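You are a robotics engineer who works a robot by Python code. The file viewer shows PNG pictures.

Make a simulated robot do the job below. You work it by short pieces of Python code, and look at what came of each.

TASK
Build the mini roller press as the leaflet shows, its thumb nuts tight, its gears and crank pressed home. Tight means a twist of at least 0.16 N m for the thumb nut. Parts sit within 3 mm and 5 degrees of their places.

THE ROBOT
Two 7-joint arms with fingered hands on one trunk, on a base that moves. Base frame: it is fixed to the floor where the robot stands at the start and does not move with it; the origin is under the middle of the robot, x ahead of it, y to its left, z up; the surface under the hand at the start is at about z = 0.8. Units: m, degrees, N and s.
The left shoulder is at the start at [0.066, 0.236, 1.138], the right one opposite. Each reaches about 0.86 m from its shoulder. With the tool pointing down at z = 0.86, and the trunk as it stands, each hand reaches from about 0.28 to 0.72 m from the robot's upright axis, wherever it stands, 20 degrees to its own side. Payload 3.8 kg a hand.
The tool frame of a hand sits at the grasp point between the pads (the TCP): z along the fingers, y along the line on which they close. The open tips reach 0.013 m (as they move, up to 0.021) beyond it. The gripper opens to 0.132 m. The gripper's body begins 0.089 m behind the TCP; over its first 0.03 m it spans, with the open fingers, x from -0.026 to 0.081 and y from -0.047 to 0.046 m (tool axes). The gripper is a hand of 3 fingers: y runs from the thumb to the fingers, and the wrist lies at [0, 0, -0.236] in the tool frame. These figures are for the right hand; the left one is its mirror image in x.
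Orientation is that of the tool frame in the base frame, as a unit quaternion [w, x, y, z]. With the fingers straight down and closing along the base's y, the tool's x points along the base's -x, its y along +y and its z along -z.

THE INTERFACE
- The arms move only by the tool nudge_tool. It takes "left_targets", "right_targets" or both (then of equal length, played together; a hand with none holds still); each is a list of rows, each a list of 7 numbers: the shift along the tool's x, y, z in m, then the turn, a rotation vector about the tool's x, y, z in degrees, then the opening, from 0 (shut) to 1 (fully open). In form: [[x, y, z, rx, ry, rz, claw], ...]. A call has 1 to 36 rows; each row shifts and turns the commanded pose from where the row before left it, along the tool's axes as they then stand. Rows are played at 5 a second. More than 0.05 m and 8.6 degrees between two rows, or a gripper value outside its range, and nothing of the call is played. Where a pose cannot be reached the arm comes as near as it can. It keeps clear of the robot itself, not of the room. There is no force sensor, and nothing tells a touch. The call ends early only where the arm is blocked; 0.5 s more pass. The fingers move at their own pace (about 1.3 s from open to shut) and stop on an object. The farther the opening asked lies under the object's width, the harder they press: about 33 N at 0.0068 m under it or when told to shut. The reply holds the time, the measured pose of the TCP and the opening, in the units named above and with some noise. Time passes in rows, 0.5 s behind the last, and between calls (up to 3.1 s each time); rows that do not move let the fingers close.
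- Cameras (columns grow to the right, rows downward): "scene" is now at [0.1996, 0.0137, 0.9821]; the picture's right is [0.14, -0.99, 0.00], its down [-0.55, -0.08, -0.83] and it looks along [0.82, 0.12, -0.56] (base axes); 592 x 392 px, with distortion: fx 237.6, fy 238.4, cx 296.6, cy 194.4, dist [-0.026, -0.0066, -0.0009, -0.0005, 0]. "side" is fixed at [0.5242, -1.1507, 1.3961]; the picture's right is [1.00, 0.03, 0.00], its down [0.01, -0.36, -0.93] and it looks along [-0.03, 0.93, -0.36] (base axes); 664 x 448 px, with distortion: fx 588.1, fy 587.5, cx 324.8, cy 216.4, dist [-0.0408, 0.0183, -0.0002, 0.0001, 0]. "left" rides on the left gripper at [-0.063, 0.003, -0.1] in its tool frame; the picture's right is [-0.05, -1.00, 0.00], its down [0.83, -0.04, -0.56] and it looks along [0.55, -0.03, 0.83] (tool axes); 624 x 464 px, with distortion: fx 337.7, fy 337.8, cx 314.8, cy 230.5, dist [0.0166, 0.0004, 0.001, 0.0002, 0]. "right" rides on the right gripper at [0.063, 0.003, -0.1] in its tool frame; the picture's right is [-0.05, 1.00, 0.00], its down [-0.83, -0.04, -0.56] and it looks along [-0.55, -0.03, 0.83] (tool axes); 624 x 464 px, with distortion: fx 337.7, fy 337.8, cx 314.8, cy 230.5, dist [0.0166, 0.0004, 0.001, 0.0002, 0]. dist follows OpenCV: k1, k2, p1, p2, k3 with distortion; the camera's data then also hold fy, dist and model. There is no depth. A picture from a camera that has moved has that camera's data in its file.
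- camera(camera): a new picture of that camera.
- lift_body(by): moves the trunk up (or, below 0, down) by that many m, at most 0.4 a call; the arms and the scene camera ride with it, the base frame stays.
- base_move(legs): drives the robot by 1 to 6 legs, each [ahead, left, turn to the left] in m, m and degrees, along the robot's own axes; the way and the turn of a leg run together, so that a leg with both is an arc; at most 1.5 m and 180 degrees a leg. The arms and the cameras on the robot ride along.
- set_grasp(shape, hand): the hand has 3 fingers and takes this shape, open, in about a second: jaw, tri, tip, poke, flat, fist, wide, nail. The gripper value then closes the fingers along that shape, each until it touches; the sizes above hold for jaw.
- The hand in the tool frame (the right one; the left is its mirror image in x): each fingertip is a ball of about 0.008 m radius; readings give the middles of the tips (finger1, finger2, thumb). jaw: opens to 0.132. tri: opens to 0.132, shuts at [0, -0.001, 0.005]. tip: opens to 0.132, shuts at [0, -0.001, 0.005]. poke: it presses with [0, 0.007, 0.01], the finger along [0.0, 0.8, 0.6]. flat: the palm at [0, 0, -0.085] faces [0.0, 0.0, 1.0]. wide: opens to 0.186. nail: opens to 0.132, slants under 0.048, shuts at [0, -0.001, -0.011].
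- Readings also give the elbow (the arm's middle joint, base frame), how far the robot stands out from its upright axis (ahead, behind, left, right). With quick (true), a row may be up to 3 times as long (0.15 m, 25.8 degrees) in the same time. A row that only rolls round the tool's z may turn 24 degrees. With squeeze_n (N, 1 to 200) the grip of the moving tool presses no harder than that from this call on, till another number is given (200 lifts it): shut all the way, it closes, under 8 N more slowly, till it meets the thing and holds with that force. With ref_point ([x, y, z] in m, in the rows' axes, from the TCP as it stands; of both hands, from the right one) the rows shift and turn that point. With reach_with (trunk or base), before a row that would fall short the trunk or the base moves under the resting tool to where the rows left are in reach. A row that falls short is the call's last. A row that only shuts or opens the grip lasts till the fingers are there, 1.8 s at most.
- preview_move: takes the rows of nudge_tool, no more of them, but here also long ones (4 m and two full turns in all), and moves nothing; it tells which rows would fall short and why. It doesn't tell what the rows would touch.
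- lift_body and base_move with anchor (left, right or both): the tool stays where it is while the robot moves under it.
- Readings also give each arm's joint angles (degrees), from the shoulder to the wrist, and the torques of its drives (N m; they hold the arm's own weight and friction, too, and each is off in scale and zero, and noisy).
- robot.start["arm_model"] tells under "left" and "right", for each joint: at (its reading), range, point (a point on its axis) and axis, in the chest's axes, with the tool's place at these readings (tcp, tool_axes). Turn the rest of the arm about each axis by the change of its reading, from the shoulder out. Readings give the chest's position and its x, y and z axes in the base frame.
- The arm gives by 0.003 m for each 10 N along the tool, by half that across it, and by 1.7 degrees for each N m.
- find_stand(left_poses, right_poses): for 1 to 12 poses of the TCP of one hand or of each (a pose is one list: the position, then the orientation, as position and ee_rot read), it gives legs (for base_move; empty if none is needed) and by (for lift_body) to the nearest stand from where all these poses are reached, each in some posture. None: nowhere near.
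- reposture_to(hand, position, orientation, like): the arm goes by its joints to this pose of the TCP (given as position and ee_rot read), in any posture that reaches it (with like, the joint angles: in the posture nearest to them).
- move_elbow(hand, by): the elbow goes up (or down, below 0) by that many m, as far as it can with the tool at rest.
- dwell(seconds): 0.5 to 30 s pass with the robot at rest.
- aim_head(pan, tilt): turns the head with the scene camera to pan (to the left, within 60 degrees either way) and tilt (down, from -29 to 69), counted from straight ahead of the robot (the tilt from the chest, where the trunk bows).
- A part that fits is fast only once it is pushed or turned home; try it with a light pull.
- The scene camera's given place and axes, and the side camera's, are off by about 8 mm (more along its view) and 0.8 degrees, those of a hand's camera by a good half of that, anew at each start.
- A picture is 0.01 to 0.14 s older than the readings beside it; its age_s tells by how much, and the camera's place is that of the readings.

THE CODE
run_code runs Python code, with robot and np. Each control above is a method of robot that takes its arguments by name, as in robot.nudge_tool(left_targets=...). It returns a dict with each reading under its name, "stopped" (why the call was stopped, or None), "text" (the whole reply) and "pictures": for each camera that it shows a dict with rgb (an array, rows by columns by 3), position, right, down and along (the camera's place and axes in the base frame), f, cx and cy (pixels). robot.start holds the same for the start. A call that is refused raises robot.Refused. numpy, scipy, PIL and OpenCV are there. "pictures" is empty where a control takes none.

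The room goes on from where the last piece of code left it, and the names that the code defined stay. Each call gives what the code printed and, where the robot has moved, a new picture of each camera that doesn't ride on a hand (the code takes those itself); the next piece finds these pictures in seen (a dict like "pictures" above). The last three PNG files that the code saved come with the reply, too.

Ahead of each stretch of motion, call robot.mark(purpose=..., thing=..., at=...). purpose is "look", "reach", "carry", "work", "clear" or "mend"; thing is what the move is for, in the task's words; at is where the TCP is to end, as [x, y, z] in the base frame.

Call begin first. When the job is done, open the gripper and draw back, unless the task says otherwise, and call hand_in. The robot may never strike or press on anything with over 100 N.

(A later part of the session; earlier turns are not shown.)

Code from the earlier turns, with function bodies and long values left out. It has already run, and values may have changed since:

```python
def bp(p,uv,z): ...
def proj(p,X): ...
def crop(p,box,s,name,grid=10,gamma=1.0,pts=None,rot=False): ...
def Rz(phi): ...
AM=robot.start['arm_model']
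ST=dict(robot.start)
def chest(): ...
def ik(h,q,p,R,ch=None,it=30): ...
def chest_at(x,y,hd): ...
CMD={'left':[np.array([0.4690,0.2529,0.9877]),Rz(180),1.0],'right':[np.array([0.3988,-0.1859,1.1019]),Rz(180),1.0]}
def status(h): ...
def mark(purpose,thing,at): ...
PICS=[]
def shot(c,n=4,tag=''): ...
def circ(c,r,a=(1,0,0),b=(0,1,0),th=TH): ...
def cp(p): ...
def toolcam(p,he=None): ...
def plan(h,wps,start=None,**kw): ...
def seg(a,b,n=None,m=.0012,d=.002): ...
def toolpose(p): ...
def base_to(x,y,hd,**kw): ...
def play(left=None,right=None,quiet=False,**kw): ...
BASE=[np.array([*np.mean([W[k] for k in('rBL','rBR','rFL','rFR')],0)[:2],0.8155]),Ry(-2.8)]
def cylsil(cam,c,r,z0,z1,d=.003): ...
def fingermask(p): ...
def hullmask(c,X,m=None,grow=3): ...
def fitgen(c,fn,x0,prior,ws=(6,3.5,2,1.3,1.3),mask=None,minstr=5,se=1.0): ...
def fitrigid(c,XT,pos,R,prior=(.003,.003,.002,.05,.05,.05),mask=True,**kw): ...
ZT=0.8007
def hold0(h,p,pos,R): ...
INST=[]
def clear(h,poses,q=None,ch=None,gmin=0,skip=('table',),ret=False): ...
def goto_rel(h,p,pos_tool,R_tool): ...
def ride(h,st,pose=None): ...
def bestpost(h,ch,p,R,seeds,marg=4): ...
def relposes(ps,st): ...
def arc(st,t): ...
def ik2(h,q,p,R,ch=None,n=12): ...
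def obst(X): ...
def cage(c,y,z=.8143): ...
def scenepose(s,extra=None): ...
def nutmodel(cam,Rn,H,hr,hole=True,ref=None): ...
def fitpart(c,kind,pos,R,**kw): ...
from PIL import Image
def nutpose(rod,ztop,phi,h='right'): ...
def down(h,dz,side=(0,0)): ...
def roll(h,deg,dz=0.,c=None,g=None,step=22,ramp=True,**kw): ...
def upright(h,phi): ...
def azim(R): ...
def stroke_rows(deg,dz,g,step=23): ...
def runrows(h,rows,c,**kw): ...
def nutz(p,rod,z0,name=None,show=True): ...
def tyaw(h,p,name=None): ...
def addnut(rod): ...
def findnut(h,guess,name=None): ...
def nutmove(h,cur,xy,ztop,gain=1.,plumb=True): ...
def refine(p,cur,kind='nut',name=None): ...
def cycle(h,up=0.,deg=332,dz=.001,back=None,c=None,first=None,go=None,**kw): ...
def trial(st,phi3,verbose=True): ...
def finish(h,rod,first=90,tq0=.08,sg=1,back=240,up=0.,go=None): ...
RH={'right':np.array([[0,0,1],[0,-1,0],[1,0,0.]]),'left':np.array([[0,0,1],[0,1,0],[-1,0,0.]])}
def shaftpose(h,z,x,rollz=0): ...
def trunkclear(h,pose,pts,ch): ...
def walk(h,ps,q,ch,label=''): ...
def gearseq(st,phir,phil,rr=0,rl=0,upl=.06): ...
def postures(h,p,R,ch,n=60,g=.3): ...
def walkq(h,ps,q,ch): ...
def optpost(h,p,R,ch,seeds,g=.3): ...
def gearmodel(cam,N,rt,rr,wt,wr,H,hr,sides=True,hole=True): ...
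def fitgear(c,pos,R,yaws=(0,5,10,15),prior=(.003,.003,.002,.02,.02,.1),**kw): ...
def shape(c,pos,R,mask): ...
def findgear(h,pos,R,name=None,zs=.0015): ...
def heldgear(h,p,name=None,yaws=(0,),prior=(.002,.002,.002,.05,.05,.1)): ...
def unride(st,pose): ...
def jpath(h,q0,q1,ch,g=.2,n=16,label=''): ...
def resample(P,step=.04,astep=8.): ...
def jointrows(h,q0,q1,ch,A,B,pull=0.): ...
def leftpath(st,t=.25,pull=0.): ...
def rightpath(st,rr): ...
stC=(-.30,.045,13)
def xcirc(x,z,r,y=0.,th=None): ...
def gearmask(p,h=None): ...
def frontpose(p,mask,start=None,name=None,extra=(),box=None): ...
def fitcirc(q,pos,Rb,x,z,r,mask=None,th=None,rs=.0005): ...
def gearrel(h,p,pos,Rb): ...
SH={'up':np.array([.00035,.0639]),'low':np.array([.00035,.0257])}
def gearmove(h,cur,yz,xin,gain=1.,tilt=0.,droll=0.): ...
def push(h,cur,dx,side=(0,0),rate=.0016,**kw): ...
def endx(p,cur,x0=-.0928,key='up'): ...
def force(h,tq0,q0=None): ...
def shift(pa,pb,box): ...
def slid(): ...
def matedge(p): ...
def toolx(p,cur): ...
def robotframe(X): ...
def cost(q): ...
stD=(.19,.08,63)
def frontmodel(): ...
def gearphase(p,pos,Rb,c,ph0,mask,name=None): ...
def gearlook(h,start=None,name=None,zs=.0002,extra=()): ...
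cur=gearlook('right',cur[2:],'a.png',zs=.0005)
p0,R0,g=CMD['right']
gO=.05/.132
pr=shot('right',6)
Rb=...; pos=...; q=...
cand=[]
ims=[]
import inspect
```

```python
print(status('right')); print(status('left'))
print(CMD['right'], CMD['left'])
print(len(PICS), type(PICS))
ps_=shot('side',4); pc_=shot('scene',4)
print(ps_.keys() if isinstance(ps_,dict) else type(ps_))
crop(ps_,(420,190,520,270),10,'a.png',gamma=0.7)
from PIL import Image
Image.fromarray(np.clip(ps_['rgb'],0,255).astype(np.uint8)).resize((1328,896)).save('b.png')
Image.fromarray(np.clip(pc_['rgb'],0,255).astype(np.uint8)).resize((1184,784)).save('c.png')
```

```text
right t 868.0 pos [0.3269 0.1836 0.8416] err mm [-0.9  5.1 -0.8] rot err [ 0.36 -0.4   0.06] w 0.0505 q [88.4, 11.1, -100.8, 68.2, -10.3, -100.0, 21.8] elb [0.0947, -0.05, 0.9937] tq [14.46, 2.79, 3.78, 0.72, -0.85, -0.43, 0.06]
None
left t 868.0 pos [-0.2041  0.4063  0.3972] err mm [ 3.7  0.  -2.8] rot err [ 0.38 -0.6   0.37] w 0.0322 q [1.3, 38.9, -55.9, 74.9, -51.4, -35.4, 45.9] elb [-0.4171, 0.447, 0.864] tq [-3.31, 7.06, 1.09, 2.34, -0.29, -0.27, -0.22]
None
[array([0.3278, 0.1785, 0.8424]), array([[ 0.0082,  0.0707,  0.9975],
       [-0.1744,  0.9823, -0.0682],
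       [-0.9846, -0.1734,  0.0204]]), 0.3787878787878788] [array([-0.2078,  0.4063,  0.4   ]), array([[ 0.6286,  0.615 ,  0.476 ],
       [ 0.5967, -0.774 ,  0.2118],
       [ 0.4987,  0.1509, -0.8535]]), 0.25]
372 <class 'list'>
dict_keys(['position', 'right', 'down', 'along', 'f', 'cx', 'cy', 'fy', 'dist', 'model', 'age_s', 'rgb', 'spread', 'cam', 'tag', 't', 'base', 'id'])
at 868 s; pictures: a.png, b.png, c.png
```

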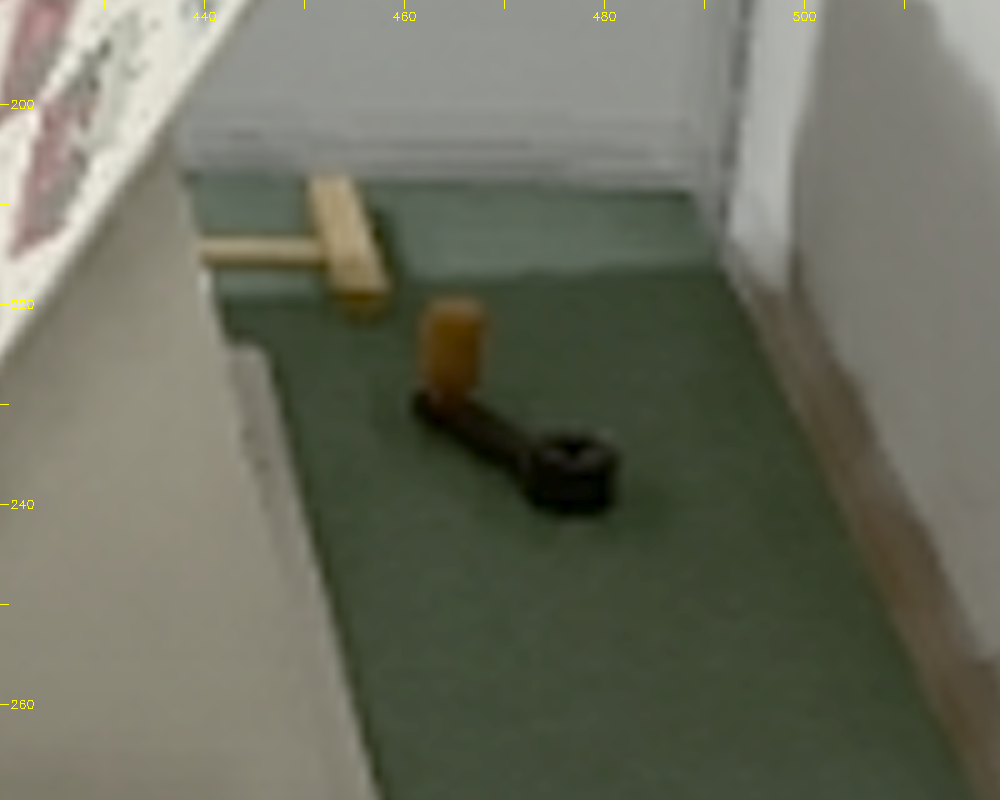

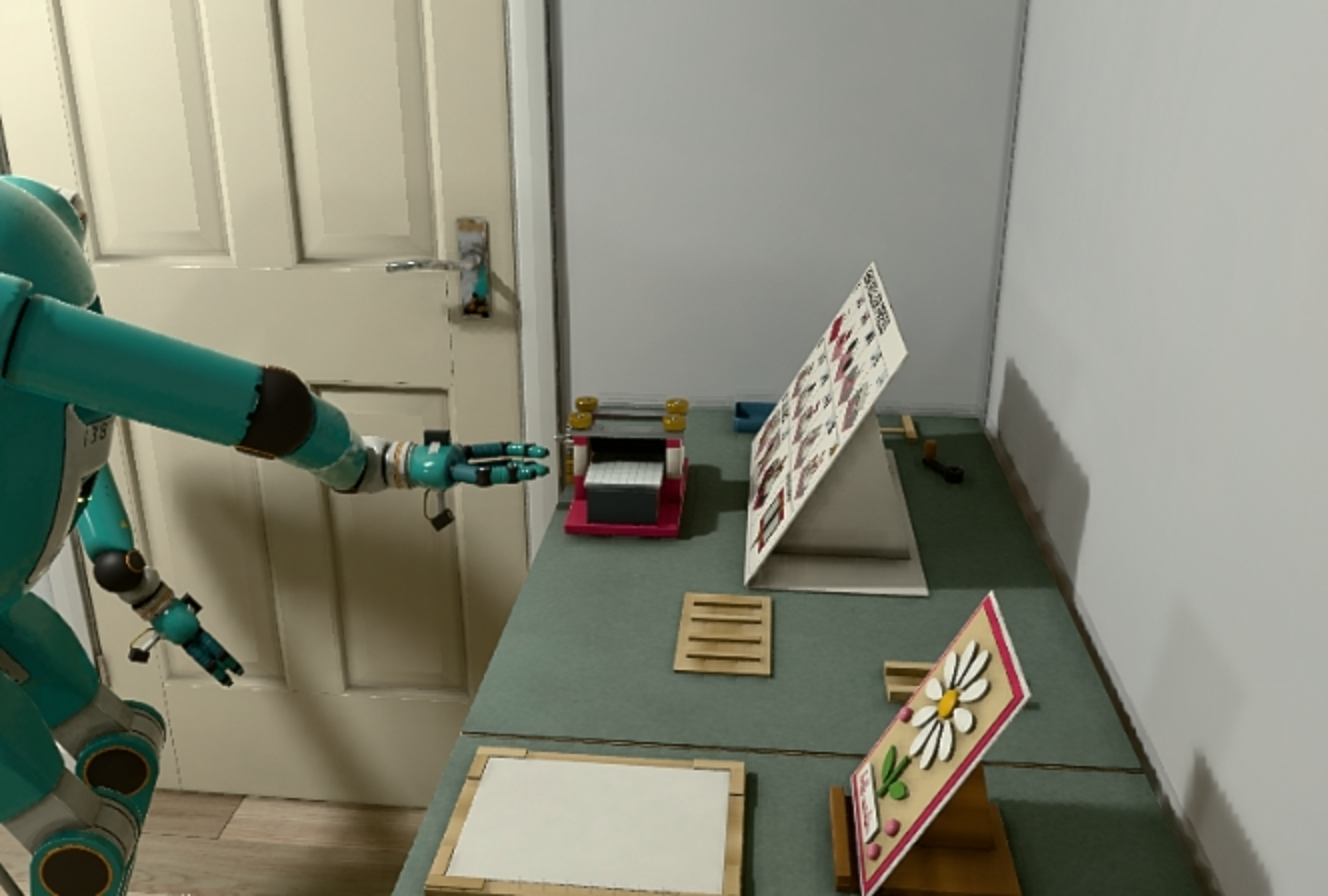

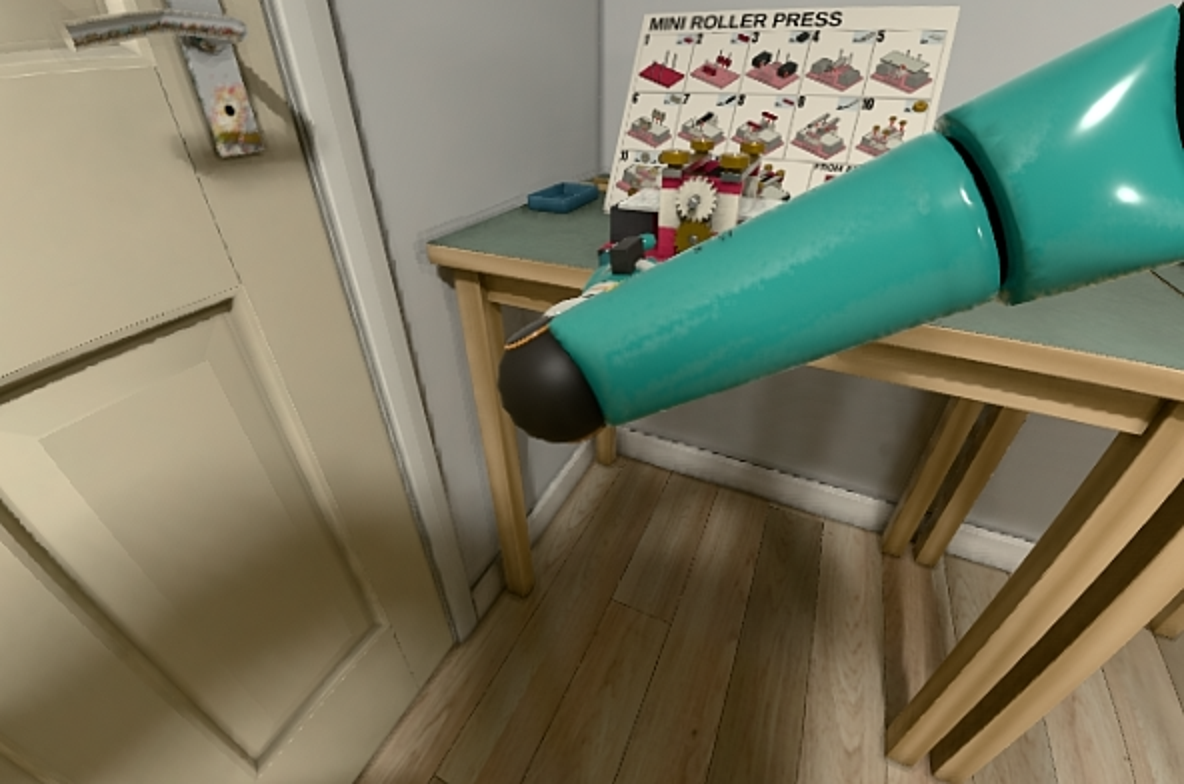

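```python
X=np.array([[0.625,0.2,0.85]])
rows=[]
for i,p in enumerate(PICS):
    try:
        uv=proj(p,X)[0]
        d=np.linalg.norm(np.array(p['position'])-X[0])
        front=np.dot(X[0]-np.array(p['position']),p['along'])>0
        H,W=p['rgb'].shape[:2]
        if front and 0<uv[0]<W and 0<uv[1]<H and p['position'][0]<0.6:
            rows.append((p['f']/d,i,p['cam'],np.round(uv),np.round(p['position'],3),round(p['t'])))
    except Exception as e: pass
rows.sort(key=lambda r:-r[0])
for r in rows[:40]: print(r)
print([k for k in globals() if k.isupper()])
```

```text
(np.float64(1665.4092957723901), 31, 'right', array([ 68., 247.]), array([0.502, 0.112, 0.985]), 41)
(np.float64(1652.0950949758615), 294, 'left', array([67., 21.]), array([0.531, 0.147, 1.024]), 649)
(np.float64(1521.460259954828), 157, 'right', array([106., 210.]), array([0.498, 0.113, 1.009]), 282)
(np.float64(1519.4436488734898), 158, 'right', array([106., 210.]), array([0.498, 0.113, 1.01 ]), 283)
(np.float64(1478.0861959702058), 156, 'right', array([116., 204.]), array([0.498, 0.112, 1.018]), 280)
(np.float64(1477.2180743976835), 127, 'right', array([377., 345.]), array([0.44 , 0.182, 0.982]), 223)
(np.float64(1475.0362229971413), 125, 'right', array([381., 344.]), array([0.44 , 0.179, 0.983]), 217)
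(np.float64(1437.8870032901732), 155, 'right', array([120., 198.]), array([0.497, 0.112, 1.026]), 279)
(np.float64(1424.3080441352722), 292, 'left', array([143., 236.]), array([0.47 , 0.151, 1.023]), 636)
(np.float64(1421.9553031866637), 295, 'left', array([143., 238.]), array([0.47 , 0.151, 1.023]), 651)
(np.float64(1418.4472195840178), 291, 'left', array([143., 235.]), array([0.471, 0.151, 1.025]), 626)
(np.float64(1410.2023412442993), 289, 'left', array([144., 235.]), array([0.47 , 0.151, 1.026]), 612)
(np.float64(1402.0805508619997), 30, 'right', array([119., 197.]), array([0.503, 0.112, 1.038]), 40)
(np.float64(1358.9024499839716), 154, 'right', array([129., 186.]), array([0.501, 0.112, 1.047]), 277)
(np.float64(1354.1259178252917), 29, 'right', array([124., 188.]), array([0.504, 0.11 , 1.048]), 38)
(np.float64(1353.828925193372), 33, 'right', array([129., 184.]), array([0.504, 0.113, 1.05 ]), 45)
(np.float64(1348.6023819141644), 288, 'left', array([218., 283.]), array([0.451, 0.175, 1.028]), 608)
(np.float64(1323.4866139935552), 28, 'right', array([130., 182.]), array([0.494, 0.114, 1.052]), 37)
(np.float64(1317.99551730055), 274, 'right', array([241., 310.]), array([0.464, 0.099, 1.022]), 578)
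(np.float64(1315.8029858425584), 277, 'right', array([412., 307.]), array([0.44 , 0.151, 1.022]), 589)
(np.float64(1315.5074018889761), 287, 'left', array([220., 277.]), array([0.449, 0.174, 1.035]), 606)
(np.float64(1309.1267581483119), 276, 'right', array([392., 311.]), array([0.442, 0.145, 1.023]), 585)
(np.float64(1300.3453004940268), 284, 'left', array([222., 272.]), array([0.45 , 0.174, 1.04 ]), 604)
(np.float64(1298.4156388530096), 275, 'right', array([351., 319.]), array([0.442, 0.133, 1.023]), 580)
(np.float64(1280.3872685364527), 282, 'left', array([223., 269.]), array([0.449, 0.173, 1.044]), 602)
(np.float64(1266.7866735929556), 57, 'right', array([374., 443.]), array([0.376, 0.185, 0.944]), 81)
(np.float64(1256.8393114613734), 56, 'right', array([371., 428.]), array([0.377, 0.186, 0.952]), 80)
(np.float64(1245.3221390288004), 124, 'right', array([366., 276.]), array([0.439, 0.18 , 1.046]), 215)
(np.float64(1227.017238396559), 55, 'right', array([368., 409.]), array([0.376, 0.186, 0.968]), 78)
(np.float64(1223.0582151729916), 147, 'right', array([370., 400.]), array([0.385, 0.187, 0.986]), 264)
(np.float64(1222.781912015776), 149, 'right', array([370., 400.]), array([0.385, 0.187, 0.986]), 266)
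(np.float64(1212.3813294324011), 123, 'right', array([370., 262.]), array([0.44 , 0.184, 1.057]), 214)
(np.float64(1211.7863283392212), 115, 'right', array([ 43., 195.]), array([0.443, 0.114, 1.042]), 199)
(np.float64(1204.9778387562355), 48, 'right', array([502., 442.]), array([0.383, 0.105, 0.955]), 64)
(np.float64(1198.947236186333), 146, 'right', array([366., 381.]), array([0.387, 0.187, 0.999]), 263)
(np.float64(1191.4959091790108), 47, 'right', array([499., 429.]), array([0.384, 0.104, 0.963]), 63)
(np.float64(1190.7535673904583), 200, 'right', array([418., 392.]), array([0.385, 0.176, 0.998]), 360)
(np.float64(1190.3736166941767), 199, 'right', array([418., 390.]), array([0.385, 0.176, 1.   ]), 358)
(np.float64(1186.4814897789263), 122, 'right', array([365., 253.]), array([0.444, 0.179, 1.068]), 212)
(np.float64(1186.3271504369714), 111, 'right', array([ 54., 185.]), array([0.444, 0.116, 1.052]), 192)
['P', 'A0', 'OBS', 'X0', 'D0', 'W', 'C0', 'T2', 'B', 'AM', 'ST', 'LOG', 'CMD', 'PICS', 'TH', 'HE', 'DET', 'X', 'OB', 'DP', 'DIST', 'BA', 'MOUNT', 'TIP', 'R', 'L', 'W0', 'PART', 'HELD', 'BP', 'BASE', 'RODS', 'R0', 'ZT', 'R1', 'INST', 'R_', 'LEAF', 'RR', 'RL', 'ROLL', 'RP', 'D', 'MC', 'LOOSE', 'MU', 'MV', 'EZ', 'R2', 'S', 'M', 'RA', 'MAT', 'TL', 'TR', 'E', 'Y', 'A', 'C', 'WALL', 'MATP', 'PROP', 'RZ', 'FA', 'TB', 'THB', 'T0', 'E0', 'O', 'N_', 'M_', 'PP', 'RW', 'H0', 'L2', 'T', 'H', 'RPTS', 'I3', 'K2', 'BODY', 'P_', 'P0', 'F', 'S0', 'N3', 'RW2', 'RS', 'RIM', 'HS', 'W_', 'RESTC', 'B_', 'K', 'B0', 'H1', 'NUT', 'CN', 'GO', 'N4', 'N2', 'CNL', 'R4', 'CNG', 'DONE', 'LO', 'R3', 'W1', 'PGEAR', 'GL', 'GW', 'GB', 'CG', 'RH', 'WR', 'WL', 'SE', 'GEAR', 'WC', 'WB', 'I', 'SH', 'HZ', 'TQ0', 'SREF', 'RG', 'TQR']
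at 868 s; pictures: none, as the robot has not moved
```

```python
for i,n in ((124,'a.png'),(277,'b.png'),(288,'c.png')):
    p=PICS[i]
    Image.fromarray(np.clip(p['rgb'],0,255).astype(np.uint8)).resize((1248,928),Image.LANCZOS).save(n)
```

```text
at 868 s; pictures: a.png, b.png, c.png
```

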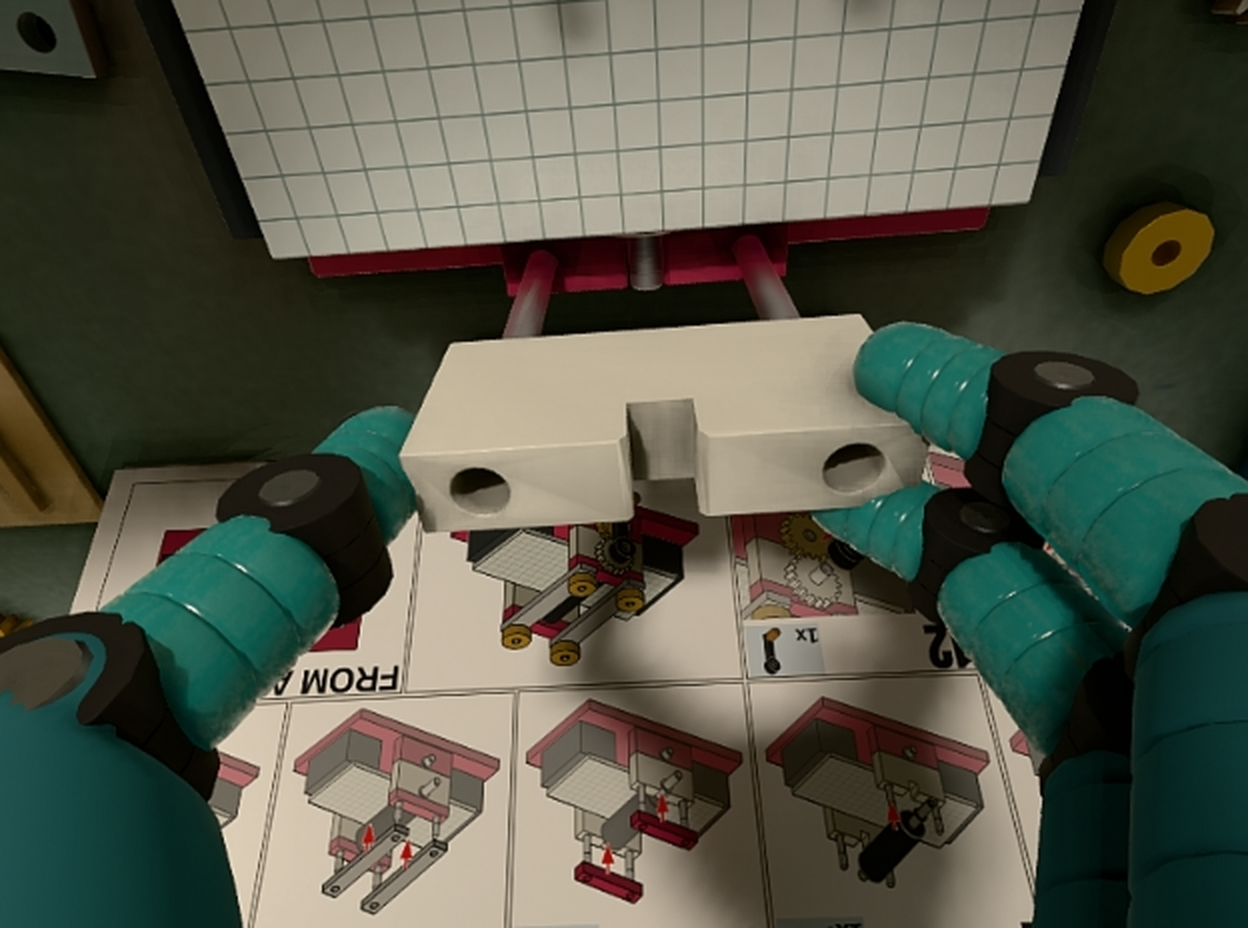

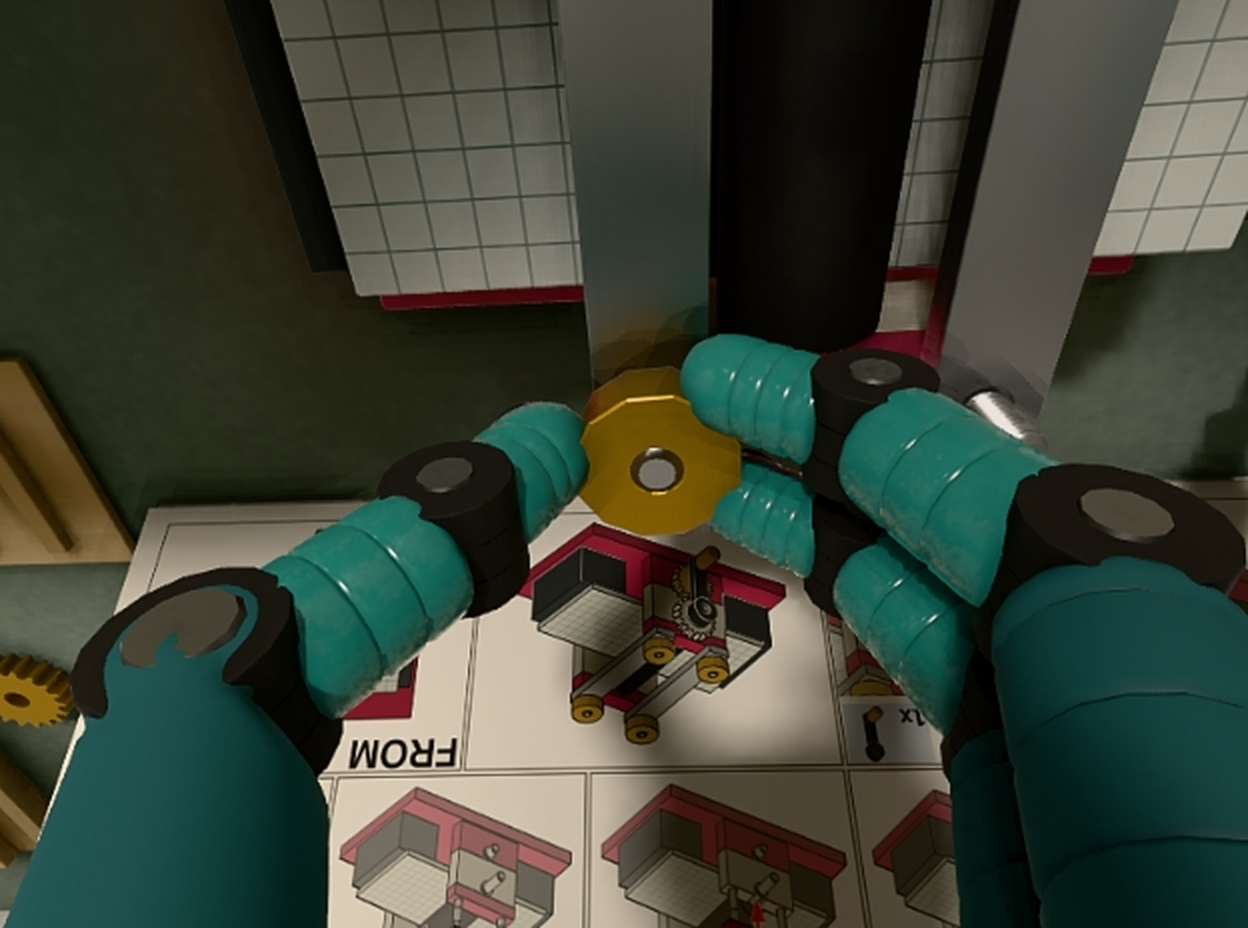

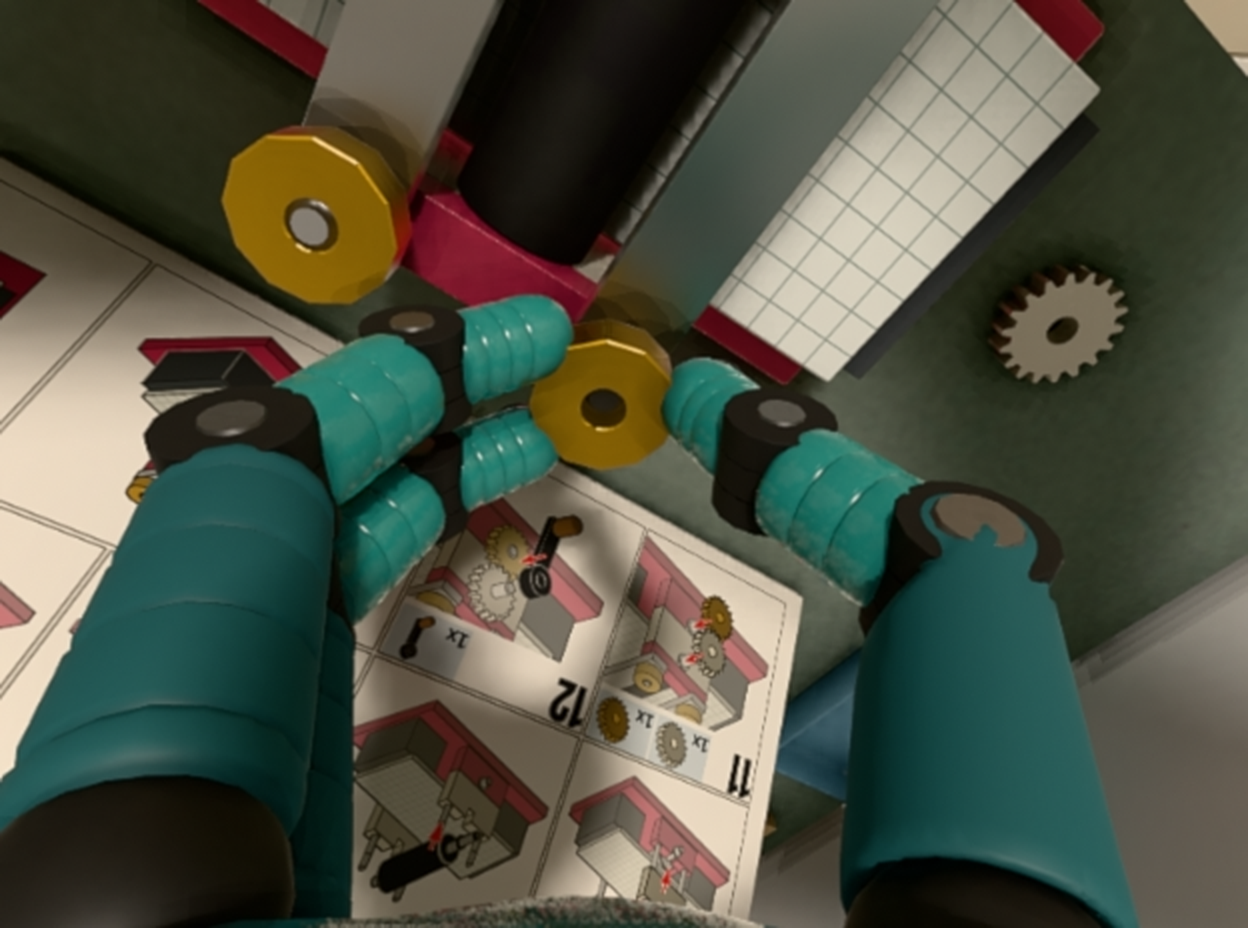

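```python
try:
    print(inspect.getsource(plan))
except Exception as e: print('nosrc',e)
import dis
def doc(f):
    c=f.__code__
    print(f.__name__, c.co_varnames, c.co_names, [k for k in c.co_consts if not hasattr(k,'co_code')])
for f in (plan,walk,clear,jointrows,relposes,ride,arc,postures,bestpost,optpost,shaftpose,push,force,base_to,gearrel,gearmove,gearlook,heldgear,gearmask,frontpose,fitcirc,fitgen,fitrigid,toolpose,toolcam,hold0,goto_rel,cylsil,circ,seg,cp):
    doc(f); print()
print(Rz(111)); print(stC,stD,RH,SH)
```

```text
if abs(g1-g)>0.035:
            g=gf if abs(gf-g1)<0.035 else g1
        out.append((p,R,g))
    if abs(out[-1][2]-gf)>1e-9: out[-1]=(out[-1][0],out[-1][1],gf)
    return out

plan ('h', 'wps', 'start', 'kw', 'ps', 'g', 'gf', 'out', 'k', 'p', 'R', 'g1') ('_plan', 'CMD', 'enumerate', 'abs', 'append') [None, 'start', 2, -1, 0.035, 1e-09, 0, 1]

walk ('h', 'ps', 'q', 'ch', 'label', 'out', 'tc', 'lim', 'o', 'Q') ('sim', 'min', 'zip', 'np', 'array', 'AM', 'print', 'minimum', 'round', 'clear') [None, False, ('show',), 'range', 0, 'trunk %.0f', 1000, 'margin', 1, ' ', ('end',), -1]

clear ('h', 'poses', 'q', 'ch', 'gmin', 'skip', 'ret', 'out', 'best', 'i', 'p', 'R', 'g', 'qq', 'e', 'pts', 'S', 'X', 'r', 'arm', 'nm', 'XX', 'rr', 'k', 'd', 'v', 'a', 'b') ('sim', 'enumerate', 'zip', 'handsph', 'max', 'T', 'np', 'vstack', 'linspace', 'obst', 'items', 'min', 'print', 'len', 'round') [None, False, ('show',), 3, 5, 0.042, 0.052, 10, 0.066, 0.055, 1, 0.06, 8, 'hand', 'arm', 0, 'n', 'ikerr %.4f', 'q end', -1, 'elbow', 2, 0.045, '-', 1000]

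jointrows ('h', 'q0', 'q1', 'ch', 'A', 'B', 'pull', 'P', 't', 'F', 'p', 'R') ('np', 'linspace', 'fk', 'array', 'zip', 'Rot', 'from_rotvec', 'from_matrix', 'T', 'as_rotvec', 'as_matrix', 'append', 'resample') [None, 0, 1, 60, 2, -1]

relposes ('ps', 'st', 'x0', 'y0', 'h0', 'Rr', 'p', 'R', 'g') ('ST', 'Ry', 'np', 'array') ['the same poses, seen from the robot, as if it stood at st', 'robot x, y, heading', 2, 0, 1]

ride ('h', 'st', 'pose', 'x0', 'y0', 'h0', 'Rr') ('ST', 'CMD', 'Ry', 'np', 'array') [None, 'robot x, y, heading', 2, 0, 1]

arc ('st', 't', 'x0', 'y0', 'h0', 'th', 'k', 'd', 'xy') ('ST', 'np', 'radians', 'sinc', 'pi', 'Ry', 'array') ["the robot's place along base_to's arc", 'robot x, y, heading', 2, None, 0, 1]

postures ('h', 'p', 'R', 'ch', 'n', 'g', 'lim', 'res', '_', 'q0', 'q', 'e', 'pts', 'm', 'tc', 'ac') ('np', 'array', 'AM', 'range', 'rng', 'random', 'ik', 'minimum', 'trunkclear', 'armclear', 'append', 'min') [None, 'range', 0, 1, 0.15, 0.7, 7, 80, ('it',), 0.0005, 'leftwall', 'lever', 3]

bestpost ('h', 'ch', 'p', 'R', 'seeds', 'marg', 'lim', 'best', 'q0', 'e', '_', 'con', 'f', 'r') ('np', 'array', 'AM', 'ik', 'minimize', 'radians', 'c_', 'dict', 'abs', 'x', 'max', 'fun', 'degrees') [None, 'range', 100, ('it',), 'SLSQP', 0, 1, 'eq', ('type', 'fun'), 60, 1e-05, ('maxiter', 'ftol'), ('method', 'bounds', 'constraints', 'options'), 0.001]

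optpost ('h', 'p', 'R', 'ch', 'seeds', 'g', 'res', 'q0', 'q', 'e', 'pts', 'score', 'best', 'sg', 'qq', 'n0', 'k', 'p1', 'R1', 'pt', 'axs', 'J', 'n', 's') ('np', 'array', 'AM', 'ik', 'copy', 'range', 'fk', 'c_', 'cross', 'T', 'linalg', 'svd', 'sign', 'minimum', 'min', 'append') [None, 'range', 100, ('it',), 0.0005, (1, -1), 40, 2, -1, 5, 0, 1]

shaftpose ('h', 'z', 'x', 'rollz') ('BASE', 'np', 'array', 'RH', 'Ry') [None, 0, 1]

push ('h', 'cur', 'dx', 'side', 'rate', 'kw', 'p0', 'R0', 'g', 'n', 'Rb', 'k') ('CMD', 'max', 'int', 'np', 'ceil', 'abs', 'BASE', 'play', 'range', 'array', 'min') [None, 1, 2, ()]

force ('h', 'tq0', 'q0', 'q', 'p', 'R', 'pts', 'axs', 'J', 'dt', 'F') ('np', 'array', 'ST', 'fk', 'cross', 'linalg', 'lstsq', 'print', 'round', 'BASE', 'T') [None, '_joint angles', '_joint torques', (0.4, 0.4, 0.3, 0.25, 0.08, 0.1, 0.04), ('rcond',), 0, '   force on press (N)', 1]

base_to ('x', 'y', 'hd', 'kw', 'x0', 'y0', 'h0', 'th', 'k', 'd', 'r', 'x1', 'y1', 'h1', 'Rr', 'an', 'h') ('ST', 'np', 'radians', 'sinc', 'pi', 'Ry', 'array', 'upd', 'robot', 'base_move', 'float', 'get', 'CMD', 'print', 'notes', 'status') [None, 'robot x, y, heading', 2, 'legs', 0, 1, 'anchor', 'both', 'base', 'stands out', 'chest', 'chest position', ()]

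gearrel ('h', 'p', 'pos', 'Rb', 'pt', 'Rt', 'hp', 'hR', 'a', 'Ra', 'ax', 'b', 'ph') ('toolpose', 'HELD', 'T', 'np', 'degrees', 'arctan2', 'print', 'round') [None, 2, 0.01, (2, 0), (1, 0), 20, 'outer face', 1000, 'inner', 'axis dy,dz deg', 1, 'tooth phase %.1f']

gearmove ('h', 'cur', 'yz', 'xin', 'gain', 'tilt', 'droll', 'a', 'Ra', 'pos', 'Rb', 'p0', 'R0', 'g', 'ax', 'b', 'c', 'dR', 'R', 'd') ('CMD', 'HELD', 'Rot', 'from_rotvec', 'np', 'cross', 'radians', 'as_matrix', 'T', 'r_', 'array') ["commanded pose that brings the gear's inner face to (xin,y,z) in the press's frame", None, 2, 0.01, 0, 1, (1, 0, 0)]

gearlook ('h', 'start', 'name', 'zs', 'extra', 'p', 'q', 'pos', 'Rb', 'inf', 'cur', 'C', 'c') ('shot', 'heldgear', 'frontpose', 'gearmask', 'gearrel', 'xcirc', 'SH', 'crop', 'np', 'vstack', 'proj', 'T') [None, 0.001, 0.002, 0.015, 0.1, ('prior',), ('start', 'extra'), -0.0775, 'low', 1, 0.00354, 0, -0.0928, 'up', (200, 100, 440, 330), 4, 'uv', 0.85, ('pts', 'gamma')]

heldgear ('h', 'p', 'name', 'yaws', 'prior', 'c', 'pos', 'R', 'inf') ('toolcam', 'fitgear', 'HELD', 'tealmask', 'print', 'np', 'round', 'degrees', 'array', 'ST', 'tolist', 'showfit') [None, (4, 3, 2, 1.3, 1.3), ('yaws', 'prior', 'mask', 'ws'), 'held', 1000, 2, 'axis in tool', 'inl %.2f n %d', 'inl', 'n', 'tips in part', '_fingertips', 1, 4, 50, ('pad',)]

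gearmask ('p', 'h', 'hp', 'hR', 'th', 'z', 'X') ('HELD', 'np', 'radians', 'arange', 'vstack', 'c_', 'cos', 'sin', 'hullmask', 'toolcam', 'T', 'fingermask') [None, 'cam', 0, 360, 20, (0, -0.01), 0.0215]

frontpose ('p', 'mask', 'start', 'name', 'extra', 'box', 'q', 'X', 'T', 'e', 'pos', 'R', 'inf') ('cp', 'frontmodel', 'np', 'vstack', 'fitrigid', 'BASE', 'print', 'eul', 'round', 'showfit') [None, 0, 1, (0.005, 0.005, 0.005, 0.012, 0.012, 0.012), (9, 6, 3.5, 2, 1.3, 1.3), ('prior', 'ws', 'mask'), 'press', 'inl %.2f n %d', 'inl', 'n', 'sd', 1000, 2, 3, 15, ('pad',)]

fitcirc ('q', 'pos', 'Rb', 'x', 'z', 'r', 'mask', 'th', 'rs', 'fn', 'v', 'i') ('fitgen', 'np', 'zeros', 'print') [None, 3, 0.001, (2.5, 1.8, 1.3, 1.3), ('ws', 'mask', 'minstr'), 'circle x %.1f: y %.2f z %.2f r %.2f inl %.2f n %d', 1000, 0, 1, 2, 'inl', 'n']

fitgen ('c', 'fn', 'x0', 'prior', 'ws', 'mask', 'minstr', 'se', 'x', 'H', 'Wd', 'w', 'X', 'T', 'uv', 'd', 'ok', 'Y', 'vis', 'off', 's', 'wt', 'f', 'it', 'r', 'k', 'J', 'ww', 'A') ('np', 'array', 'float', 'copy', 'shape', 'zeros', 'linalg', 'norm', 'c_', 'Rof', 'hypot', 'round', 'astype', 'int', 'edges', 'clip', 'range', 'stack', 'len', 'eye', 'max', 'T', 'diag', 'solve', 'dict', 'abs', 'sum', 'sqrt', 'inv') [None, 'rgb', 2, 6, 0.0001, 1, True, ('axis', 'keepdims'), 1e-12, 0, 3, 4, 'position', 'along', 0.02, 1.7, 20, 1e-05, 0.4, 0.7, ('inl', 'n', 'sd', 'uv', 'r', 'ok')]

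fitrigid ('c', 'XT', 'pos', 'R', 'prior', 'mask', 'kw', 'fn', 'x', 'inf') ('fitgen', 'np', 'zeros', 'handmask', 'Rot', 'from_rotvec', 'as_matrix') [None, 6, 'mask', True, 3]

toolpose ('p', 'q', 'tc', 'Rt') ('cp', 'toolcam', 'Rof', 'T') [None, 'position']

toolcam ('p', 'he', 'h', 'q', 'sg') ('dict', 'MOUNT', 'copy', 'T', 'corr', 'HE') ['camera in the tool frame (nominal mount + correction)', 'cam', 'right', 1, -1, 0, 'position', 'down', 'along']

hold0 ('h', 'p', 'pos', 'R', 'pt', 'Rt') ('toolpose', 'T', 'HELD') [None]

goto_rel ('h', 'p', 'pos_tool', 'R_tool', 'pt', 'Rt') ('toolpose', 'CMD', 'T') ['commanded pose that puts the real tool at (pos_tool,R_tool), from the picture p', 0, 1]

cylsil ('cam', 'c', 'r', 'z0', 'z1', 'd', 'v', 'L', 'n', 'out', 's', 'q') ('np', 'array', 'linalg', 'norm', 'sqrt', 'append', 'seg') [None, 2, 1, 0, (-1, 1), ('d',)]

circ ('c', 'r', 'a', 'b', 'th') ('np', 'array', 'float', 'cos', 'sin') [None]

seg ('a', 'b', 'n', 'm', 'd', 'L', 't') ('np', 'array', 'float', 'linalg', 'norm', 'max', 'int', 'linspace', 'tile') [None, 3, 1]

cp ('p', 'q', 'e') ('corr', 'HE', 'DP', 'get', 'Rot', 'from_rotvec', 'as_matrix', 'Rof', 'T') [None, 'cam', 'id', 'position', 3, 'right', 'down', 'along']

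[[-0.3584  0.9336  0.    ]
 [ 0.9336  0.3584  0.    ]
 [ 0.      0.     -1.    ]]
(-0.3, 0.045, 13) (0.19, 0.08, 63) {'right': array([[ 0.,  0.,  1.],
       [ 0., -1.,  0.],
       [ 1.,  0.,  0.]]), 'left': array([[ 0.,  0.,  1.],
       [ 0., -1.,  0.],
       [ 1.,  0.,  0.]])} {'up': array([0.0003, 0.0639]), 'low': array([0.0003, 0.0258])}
at 868 s; pictures: none, as the robot has not moved
```

```python
ps_=shot('side',12)
q=cp(ps_)
crop(ps_,(452,212,492,248),25,'a.png',gamma=0.5,grid=2)
for uv,z in (((476.8,234.3),0.015),((476.8,241),0.0),((465,220.6),0.03),((465,220.6),0.035),((464.5,230.3),0.006)):
    print(uv,z,bp(ps_,uv,ZT+z))
chD=chest_at(*stD); chC=chest_at(*stC)
for phi in (111,291):
    for z in (0.81,0.95,1.1):
        r=postures('right',np.array([0.865,0.248,z]),Rz(phi),chD,n=40)
        print(phi,z,len(r))
        r=sorted(r,key=lambda a:-a[0]) if r else r
        for a in r[:4]: print('   ',[np.round(x,2) if not isinstance(x,(str,dict)) else x for x in a])
```

```text
(476.8, 234.3) 0.015 [0.8643 0.2303 0.8157]
(476.8, 241) 0.0 [0.8641 0.2222 0.8007]
(465, 220.6) 0.03 [0.8437 0.2862 0.8307]
(465, 220.6) 0.035 [0.8409 0.2734 0.8357]
(464.5, 230.3) 0.006 [0.8429 0.2778 0.8067]
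111 0.81 9
Traceback (most recent call last):
  File "code358", line 11, in <module>
    r=sorted(r,key=lambda a:-a[0]) if r else r
      ~~~~~~^^^^^^^^^^^^^^^^^^^^^^
ValueError: The truth value of an array with more than one element is ambiguous. Use a.any() or a.all()
at 868 s; pictures: a.png
```

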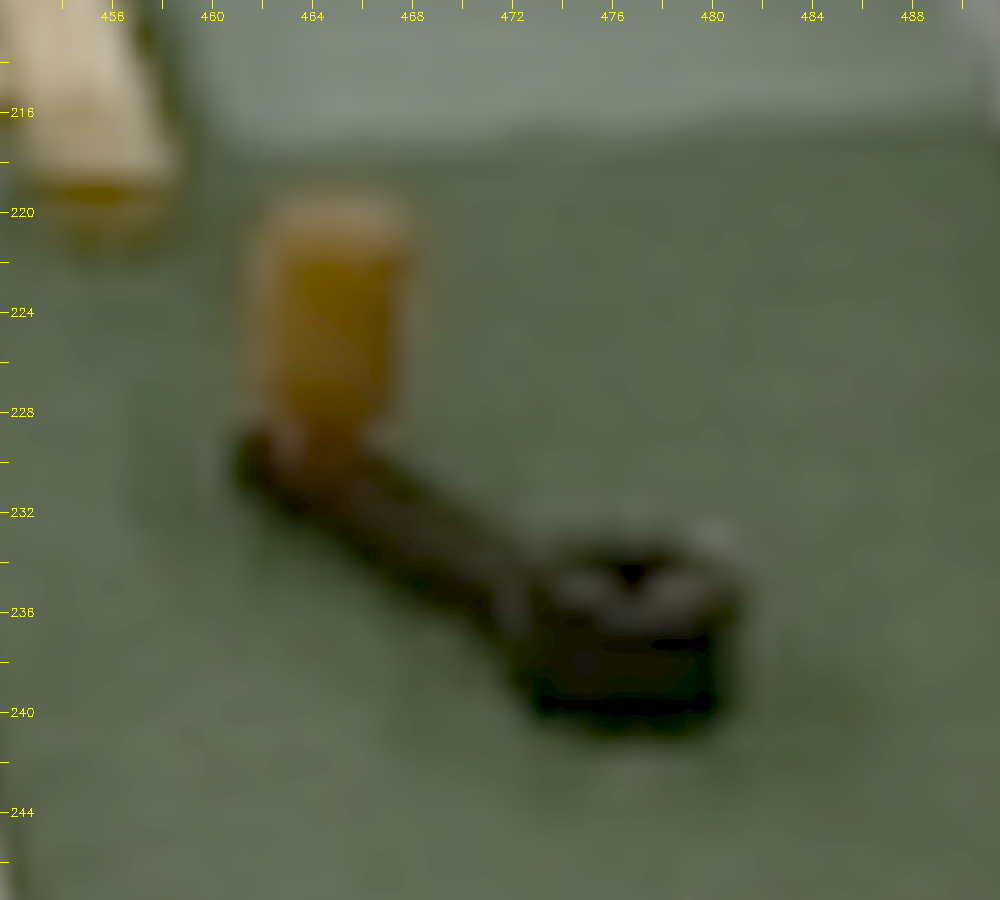

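```python
for uv,z in (((476.8,234.6),0.014),((476.8,241),0.0),((465,220.6),0.03),((465,220.6),0.035),((464.5,230.3),0.006)):
    print(uv,z,bp(q,uv,ZT+z))
for phi in (111,291):
    for z in (0.81,0.95,1.1):
        r=postures('right',np.array([0.865,0.248,z]),Rz(phi),chD,n=40)
        print(phi,z,len(r))
        print(np.round(r,2)[:8])
```

```text
(476.8, 234.6) 0.014 [0.8645 0.254  0.8147]
(476.8, 241) 0.0 [0.8639 0.2447 0.8007]
(465, 220.6) 0.03 [0.8436 0.3122 0.8307]
(465, 220.6) 0.035 [0.8408 0.2992 0.8357]
(464.5, 230.3) 0.006 [0.8425 0.3026 0.8067]
111 0.81 13
Traceback (most recent call last):
  File "code359", line 7, in <module>
    print(np.round(r,2)[:8])
          ~~~~~~~~^^^^^
ValueError: setting an array element with a sequence. The requested array has an inhomogeneous shape after 2 dimensions. The detected shape was (13, 5) + inhomogeneous part.
at 868 s; pictures: none, as the robot has not moved
```

```python
HUB=np.array([0.8645,0.254,ZT])
for phi in (114,294):
    for z in (0.81,1.1):
        r=postures('right',np.array([HUB[0],HUB[1],z]),Rz(phi),chD,n=40)
        print(phi,z,len(r))
        for a in r[:8]: print('   ',[np.round(x,3).tolist() if np.ndim(x)==0 else np.round(x,2).tolist() for x in a])
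print([ (np.round(j['range']).tolist()) for j in AM['right']['joints']] if 'joints' in AM['right'] else AM['right'].keys())
```

```text
114 0.81 4
    [[46.64, 86.18, -35.04, 84.23, 88.11, -79.56, 48.58], 35.441, 0.301, 0.219, [0.75, -0.02, 1.1]]
    [[39.1, 78.98, -18.64, 83.74, 79.42, -88.14, 47.59], 26.859, 0.292, 0.219, [0.74, -0.02, 1.06]]
    [[47.05, 86.41, -35.77, 84.24, 88.42, -79.25, 48.59], 35.749, 0.302, 0.219, [0.75, -0.02, 1.1]]
    [[94.41, 93.42, -101.92, 85.33, 106.47, -60.43, 45.98], 45.079, 0.312, 0.219, [0.75, 0.02, 1.19]]
114 1.1 3
    [[-7.56, 145.09, -0.26, 66.37, -29.89, 82.92, -156.84], 1.908, 0.28, 0.219, [0.65, 0.05, 1.35]]
    [[126.86, 25.8, 92.39, 75.65, -104.86, -105.4, -38.72], 9.595, 0.229, 0.167, [0.58, 0.3, 1.25]]
    [[-18.94, 129.65, 36.48, 65.69, 123.73, -94.87, 35.89], 17.353, 0.298, 0.219, [0.7, 0.01, 1.29]]
294 0.81 11
    [[103.12, 92.54, -113.55, 85.09, -70.39, 57.62, 44.85], 33.449, 0.313, 0.219, [0.75, 0.02, 1.2]]
    [[46.33, 85.96, -34.42, 84.17, -92.16, 79.87, 48.54], 35.132, 0.301, 0.219, [0.75, -0.02, 1.1]]
    [[105.65, 17.44, 117.04, 85.05, -86.05, -78.84, 137.33], 29.963, 0.205, 0.146, [0.58, 0.32, 1.11]]
    [[92.41, 93.54, -99.3, 85.36, 105.83, -61.04, -133.81], 38.185, 0.312, 0.219, [0.75, 0.01, 1.18]]
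    [[42.41, 82.96, -26.7, 83.92, -95.88, 83.59, 48.25], 31.411, 0.297, 0.219, [0.75, -0.02, 1.08]]
    [[115.32, 24.38, 130.91, 84.68, -99.48, -65.56, 138.03], 16.095, 0.223, 0.154, [0.6, 0.31, 1.17]]
    [[79.26, 93.59, -82.1, 85.37, 101.88, -65.07, -132.7], 39.3, 0.311, 0.219, [0.75, 0.01, 1.17]]
    [[44.21, 84.49, -30.42, 84.04, -94.0, 81.73, 48.42], 33.274, 0.299, 0.219, [0.75, -0.02, 1.09]]
294 1.1 2
    [[96.35, 95.67, -52.35, 74.96, -81.97, 112.7, 45.25], 2.303, 0.314, 0.219, [0.74, 0.01, 1.22]]
    [[-16.44, 130.88, 31.72, 65.78, -53.89, 93.59, 34.95], 16.118, 0.297, 0.219, [0.69, 0.01, 1.3]]
dict_keys(['at', 'range', 'point', 'axis', 'slides', 'tcp', 'tool_axes'])
at 868 s; pictures: none, as the robot has not moved
```

```python
print(np.array(AM['right']['range']).round().tolist())
qg=np.array([94.41,93.42,-101.92,85.33,106.47,-60.43,45.98])
G=np.array([HUB[0],HUB[1],0.812])
qg,e=ik('right',qg,G,Rz(114),chD)[:2]
print(qg,e)
# go up and see joints
for tgt in [((0.8645,0.254,0.9),0),((0.86,0.24,1.0),0),((0.85,0.2,1.09),0),((0.848,0.15,1.09),0)]:
    qg2=ik2('right',qg,np.array(tgt[0]),Rz(114),chD)
    print(tgt,qg2)
# hand path during base arc
F=(np.array([0.848,0.15,1.09]),Rz(114),0.3)
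Fc=relposes([F],stD)[0]
print(Fc[0],azim(Fc[1]))
for t in np.linspace(0,1,11):
    a=arc(stD,t); r=ride('right',a,Fc)
    print(np.round(a,3),np.round(r[0],3))
```

```text
[[-66.0, 170.0], [-23.0, 147.0], [-147.0, 147.0], [2.0, 144.0], [-164.0, 164.0], [-115.0, 115.0], [-172.0, 172.0]]
[  94.607    93.5823 -101.8488   85.4297  106.454   -60.6996   45.9975] 4.846594187547581e-06
((0.8645, 0.254, 0.9), 0) (array([103.2721,  99.1081, -97.8939,  87.6986, 106.2847, -73.6479,  46.2109]), np.float64(7.081189044072222e-05), array([[ 0.3609,  0.0389,  1.122 ],
       [ 0.428 ,  0.0347,  1.1378],
       [ 0.5191,  0.014 ,  1.1626],
       [ 0.7403, -0.0074,  1.2121],
       [ 0.7987,  0.0712,  1.1933],
       [ 0.8645,  0.2539,  1.1364],
       [ 0.8645,  0.254 ,  1.0813]]))
((0.86, 0.24, 1.0), 0) (array([112.5827, 103.7696, -91.9624,  87.7582, 106.2443, -89.5494,  45.9907]), np.float64(2.8366485426436477e-07), array([[ 0.3609,  0.0389,  1.122 ],
       [ 0.4272,  0.0352,  1.1409],
       [ 0.5157,  0.0072,  1.1679],
       [ 0.7314, -0.03  ,  1.2303],
       [ 0.7907,  0.0499,  1.2379],
       [ 0.86  ,  0.24  ,  1.2364],
       [ 0.86  ,  0.24  ,  1.1814]]))
((0.85, 0.2, 1.09), 0) (array([ 120.0398,  108.4797,  -84.3863,   87.2531,  105.7624, -105.4324,   45.1221]), np.float64(1.4688589380697004e-06), array([[ 0.3609,  0.0389,  1.122 ],
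       [ 0.4264,  0.0352,  1.1435],
       [ 0.5124, -0.0003,  1.17  ],
       [ 0.7219, -0.0559,  1.2393],
       [ 0.7804,  0.0178,  1.2725],
       [ 0.85  ,  0.2   ,  1.3264],
       [ 0.85  ,  0.2   ,  1.2714]]))
((0.848, 0.15, 1.09), 0) (array([ 117.8296,  116.3054,  -81.9109,   91.9612,  106.0769, -106.5316,   42.1636]), np.float64(2.123076857134343e-06), array([[ 0.3609,  0.0389,  1.122 ],
       [ 0.4266,  0.0353,  1.1427],
       [ 0.5072, -0.0122,  1.1674],
       [ 0.7076, -0.0973,  1.2337],
       [ 0.7695, -0.0274,  1.2687],
       [ 0.848 ,  0.15  ,  1.3264],
       [ 0.848 ,  0.15  ,  1.2714]]))
[ 0.1879 -0.4162  1.09  ] 64.60000000000001
[-0.294  0.038 13.6  ] [ 0.188 -0.416  1.09 ]
[-0.246  0.023 18.54 ] [ 0.273 -0.388  1.09 ]
[-0.197  0.012 23.48 ] [ 0.355 -0.352  1.09 ]
[-0.147  0.006 28.42 ] [ 0.434 -0.31   1.09 ]
[-0.097  0.004 33.36 ] [ 0.509 -0.261  1.09 ]
[-0.047  0.006 38.3  ] [ 0.58  -0.205  1.09 ]
[ 0.003  0.012 43.24 ] [ 0.645 -0.144  1.09 ]
[ 0.051  0.023 48.18 ] [ 0.705 -0.077  1.09 ]
[ 0.099  0.038 53.12 ] [ 0.759 -0.006  1.09 ]
[ 0.145  0.057 58.06 ] [0.807 0.07  1.09 ]
[ 0.19  0.08 63.  ] [0.848 0.15  1.09 ]
at 868 s; pictures: none, as the robot has not moved
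```

```python
from scipy.spatial.transform import Rotation as Rot
def tiltR(R,az,deg):
    d=np.array([np.cos(np.radians(az)),np.sin(np.radians(az)),0.]); ax=np.cross([0,0,-1.],d)
    return Rot.from_rotvec(ax*np.radians(deg)).as_matrix()@R
RF=tiltR(Rz(114),75,24)
F=(np.array([0.848,0.20,1.125]),RF,0.04/0.132)
qF,e,pts=ik2('right',np.array([117.8,116.3,-81.9,92,106,-106.5,42.2]),F[0],F[1],chD)
print(RF[:,2],qF,e,pts[3],pts[5])
Fc=relposes([F],stD)[0]
qR=np.array(ST['right_joint angles'],float)
P=jointrows('right',qR,qF,chest(),CMD['right'],(Fc[0],Fc[1]),0.0)
print(len(P)); 
for x in P[::2]: print(np.round(x[0],3),np.round(x[1][:,2],2),np.round(x[1][:,0],2), x[2] if len(x)>2 else None)
```

```text
[ 0.1053  0.3929 -0.9135] [122.2847 123.6406 -81.3328  98.7888 110.1491 -87.5946  43.5979] 0.00012282499845820476 [ 0.6902 -0.1342  1.2244] [0.8231 0.107  1.341 ]
25
[0.34  0.164 0.844] [ 0.99 -0.1   0.01] [-0.01 -0.17 -0.99] 0.3787878787878788
[0.384 0.101 0.853] [ 0.97 -0.24 -0.06] [-0.09 -0.14 -0.99] 0.3787878787878788
[0.418 0.034 0.868] [ 0.92 -0.37 -0.13] [-0.16 -0.07 -0.98] 0.3787878787878788
[ 0.443 -0.036  0.887] [ 0.84 -0.49 -0.21] [-0.22  0.04 -0.98] 0.3787878787878788
[ 0.456 -0.108  0.91 ] [ 0.74 -0.6  -0.3 ] [-0.25  0.18 -0.95] 0.3787878787878788
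[ 0.455 -0.18   0.937] [ 0.62 -0.66 -0.42] [-0.24  0.35 -0.91] 0.3787878787878788
[ 0.439 -0.249  0.967] [ 0.49 -0.67 -0.56] [-0.18  0.55 -0.82] 0.3787878787878788
[ 0.411 -0.303  0.997] [ 0.37 -0.61 -0.7 ] [-0.08  0.73 -0.68] 0.3787878787878788
[ 0.375 -0.341  1.025] [ 0.3  -0.49 -0.82] [ 0.04  0.87 -0.5 ] 0.3787878787878788
[ 0.334 -0.366  1.052] [ 0.27 -0.32 -0.91] [ 0.16  0.95 -0.28] 0.3787878787878788
[ 0.291 -0.379  1.081] [ 0.29 -0.12 -0.95] [ 0.27  0.96 -0.04] 0.3787878787878788
[ 0.246 -0.384  1.111] [ 0.34  0.09 -0.94] [0.35 0.91 0.21] 0.3787878787878788
[ 0.226 -0.384  1.125] [ 0.37  0.18 -0.91] [0.37 0.87 0.32] 0.3787878787878788
at 868 s; pictures: none, as the robot has not moved
```

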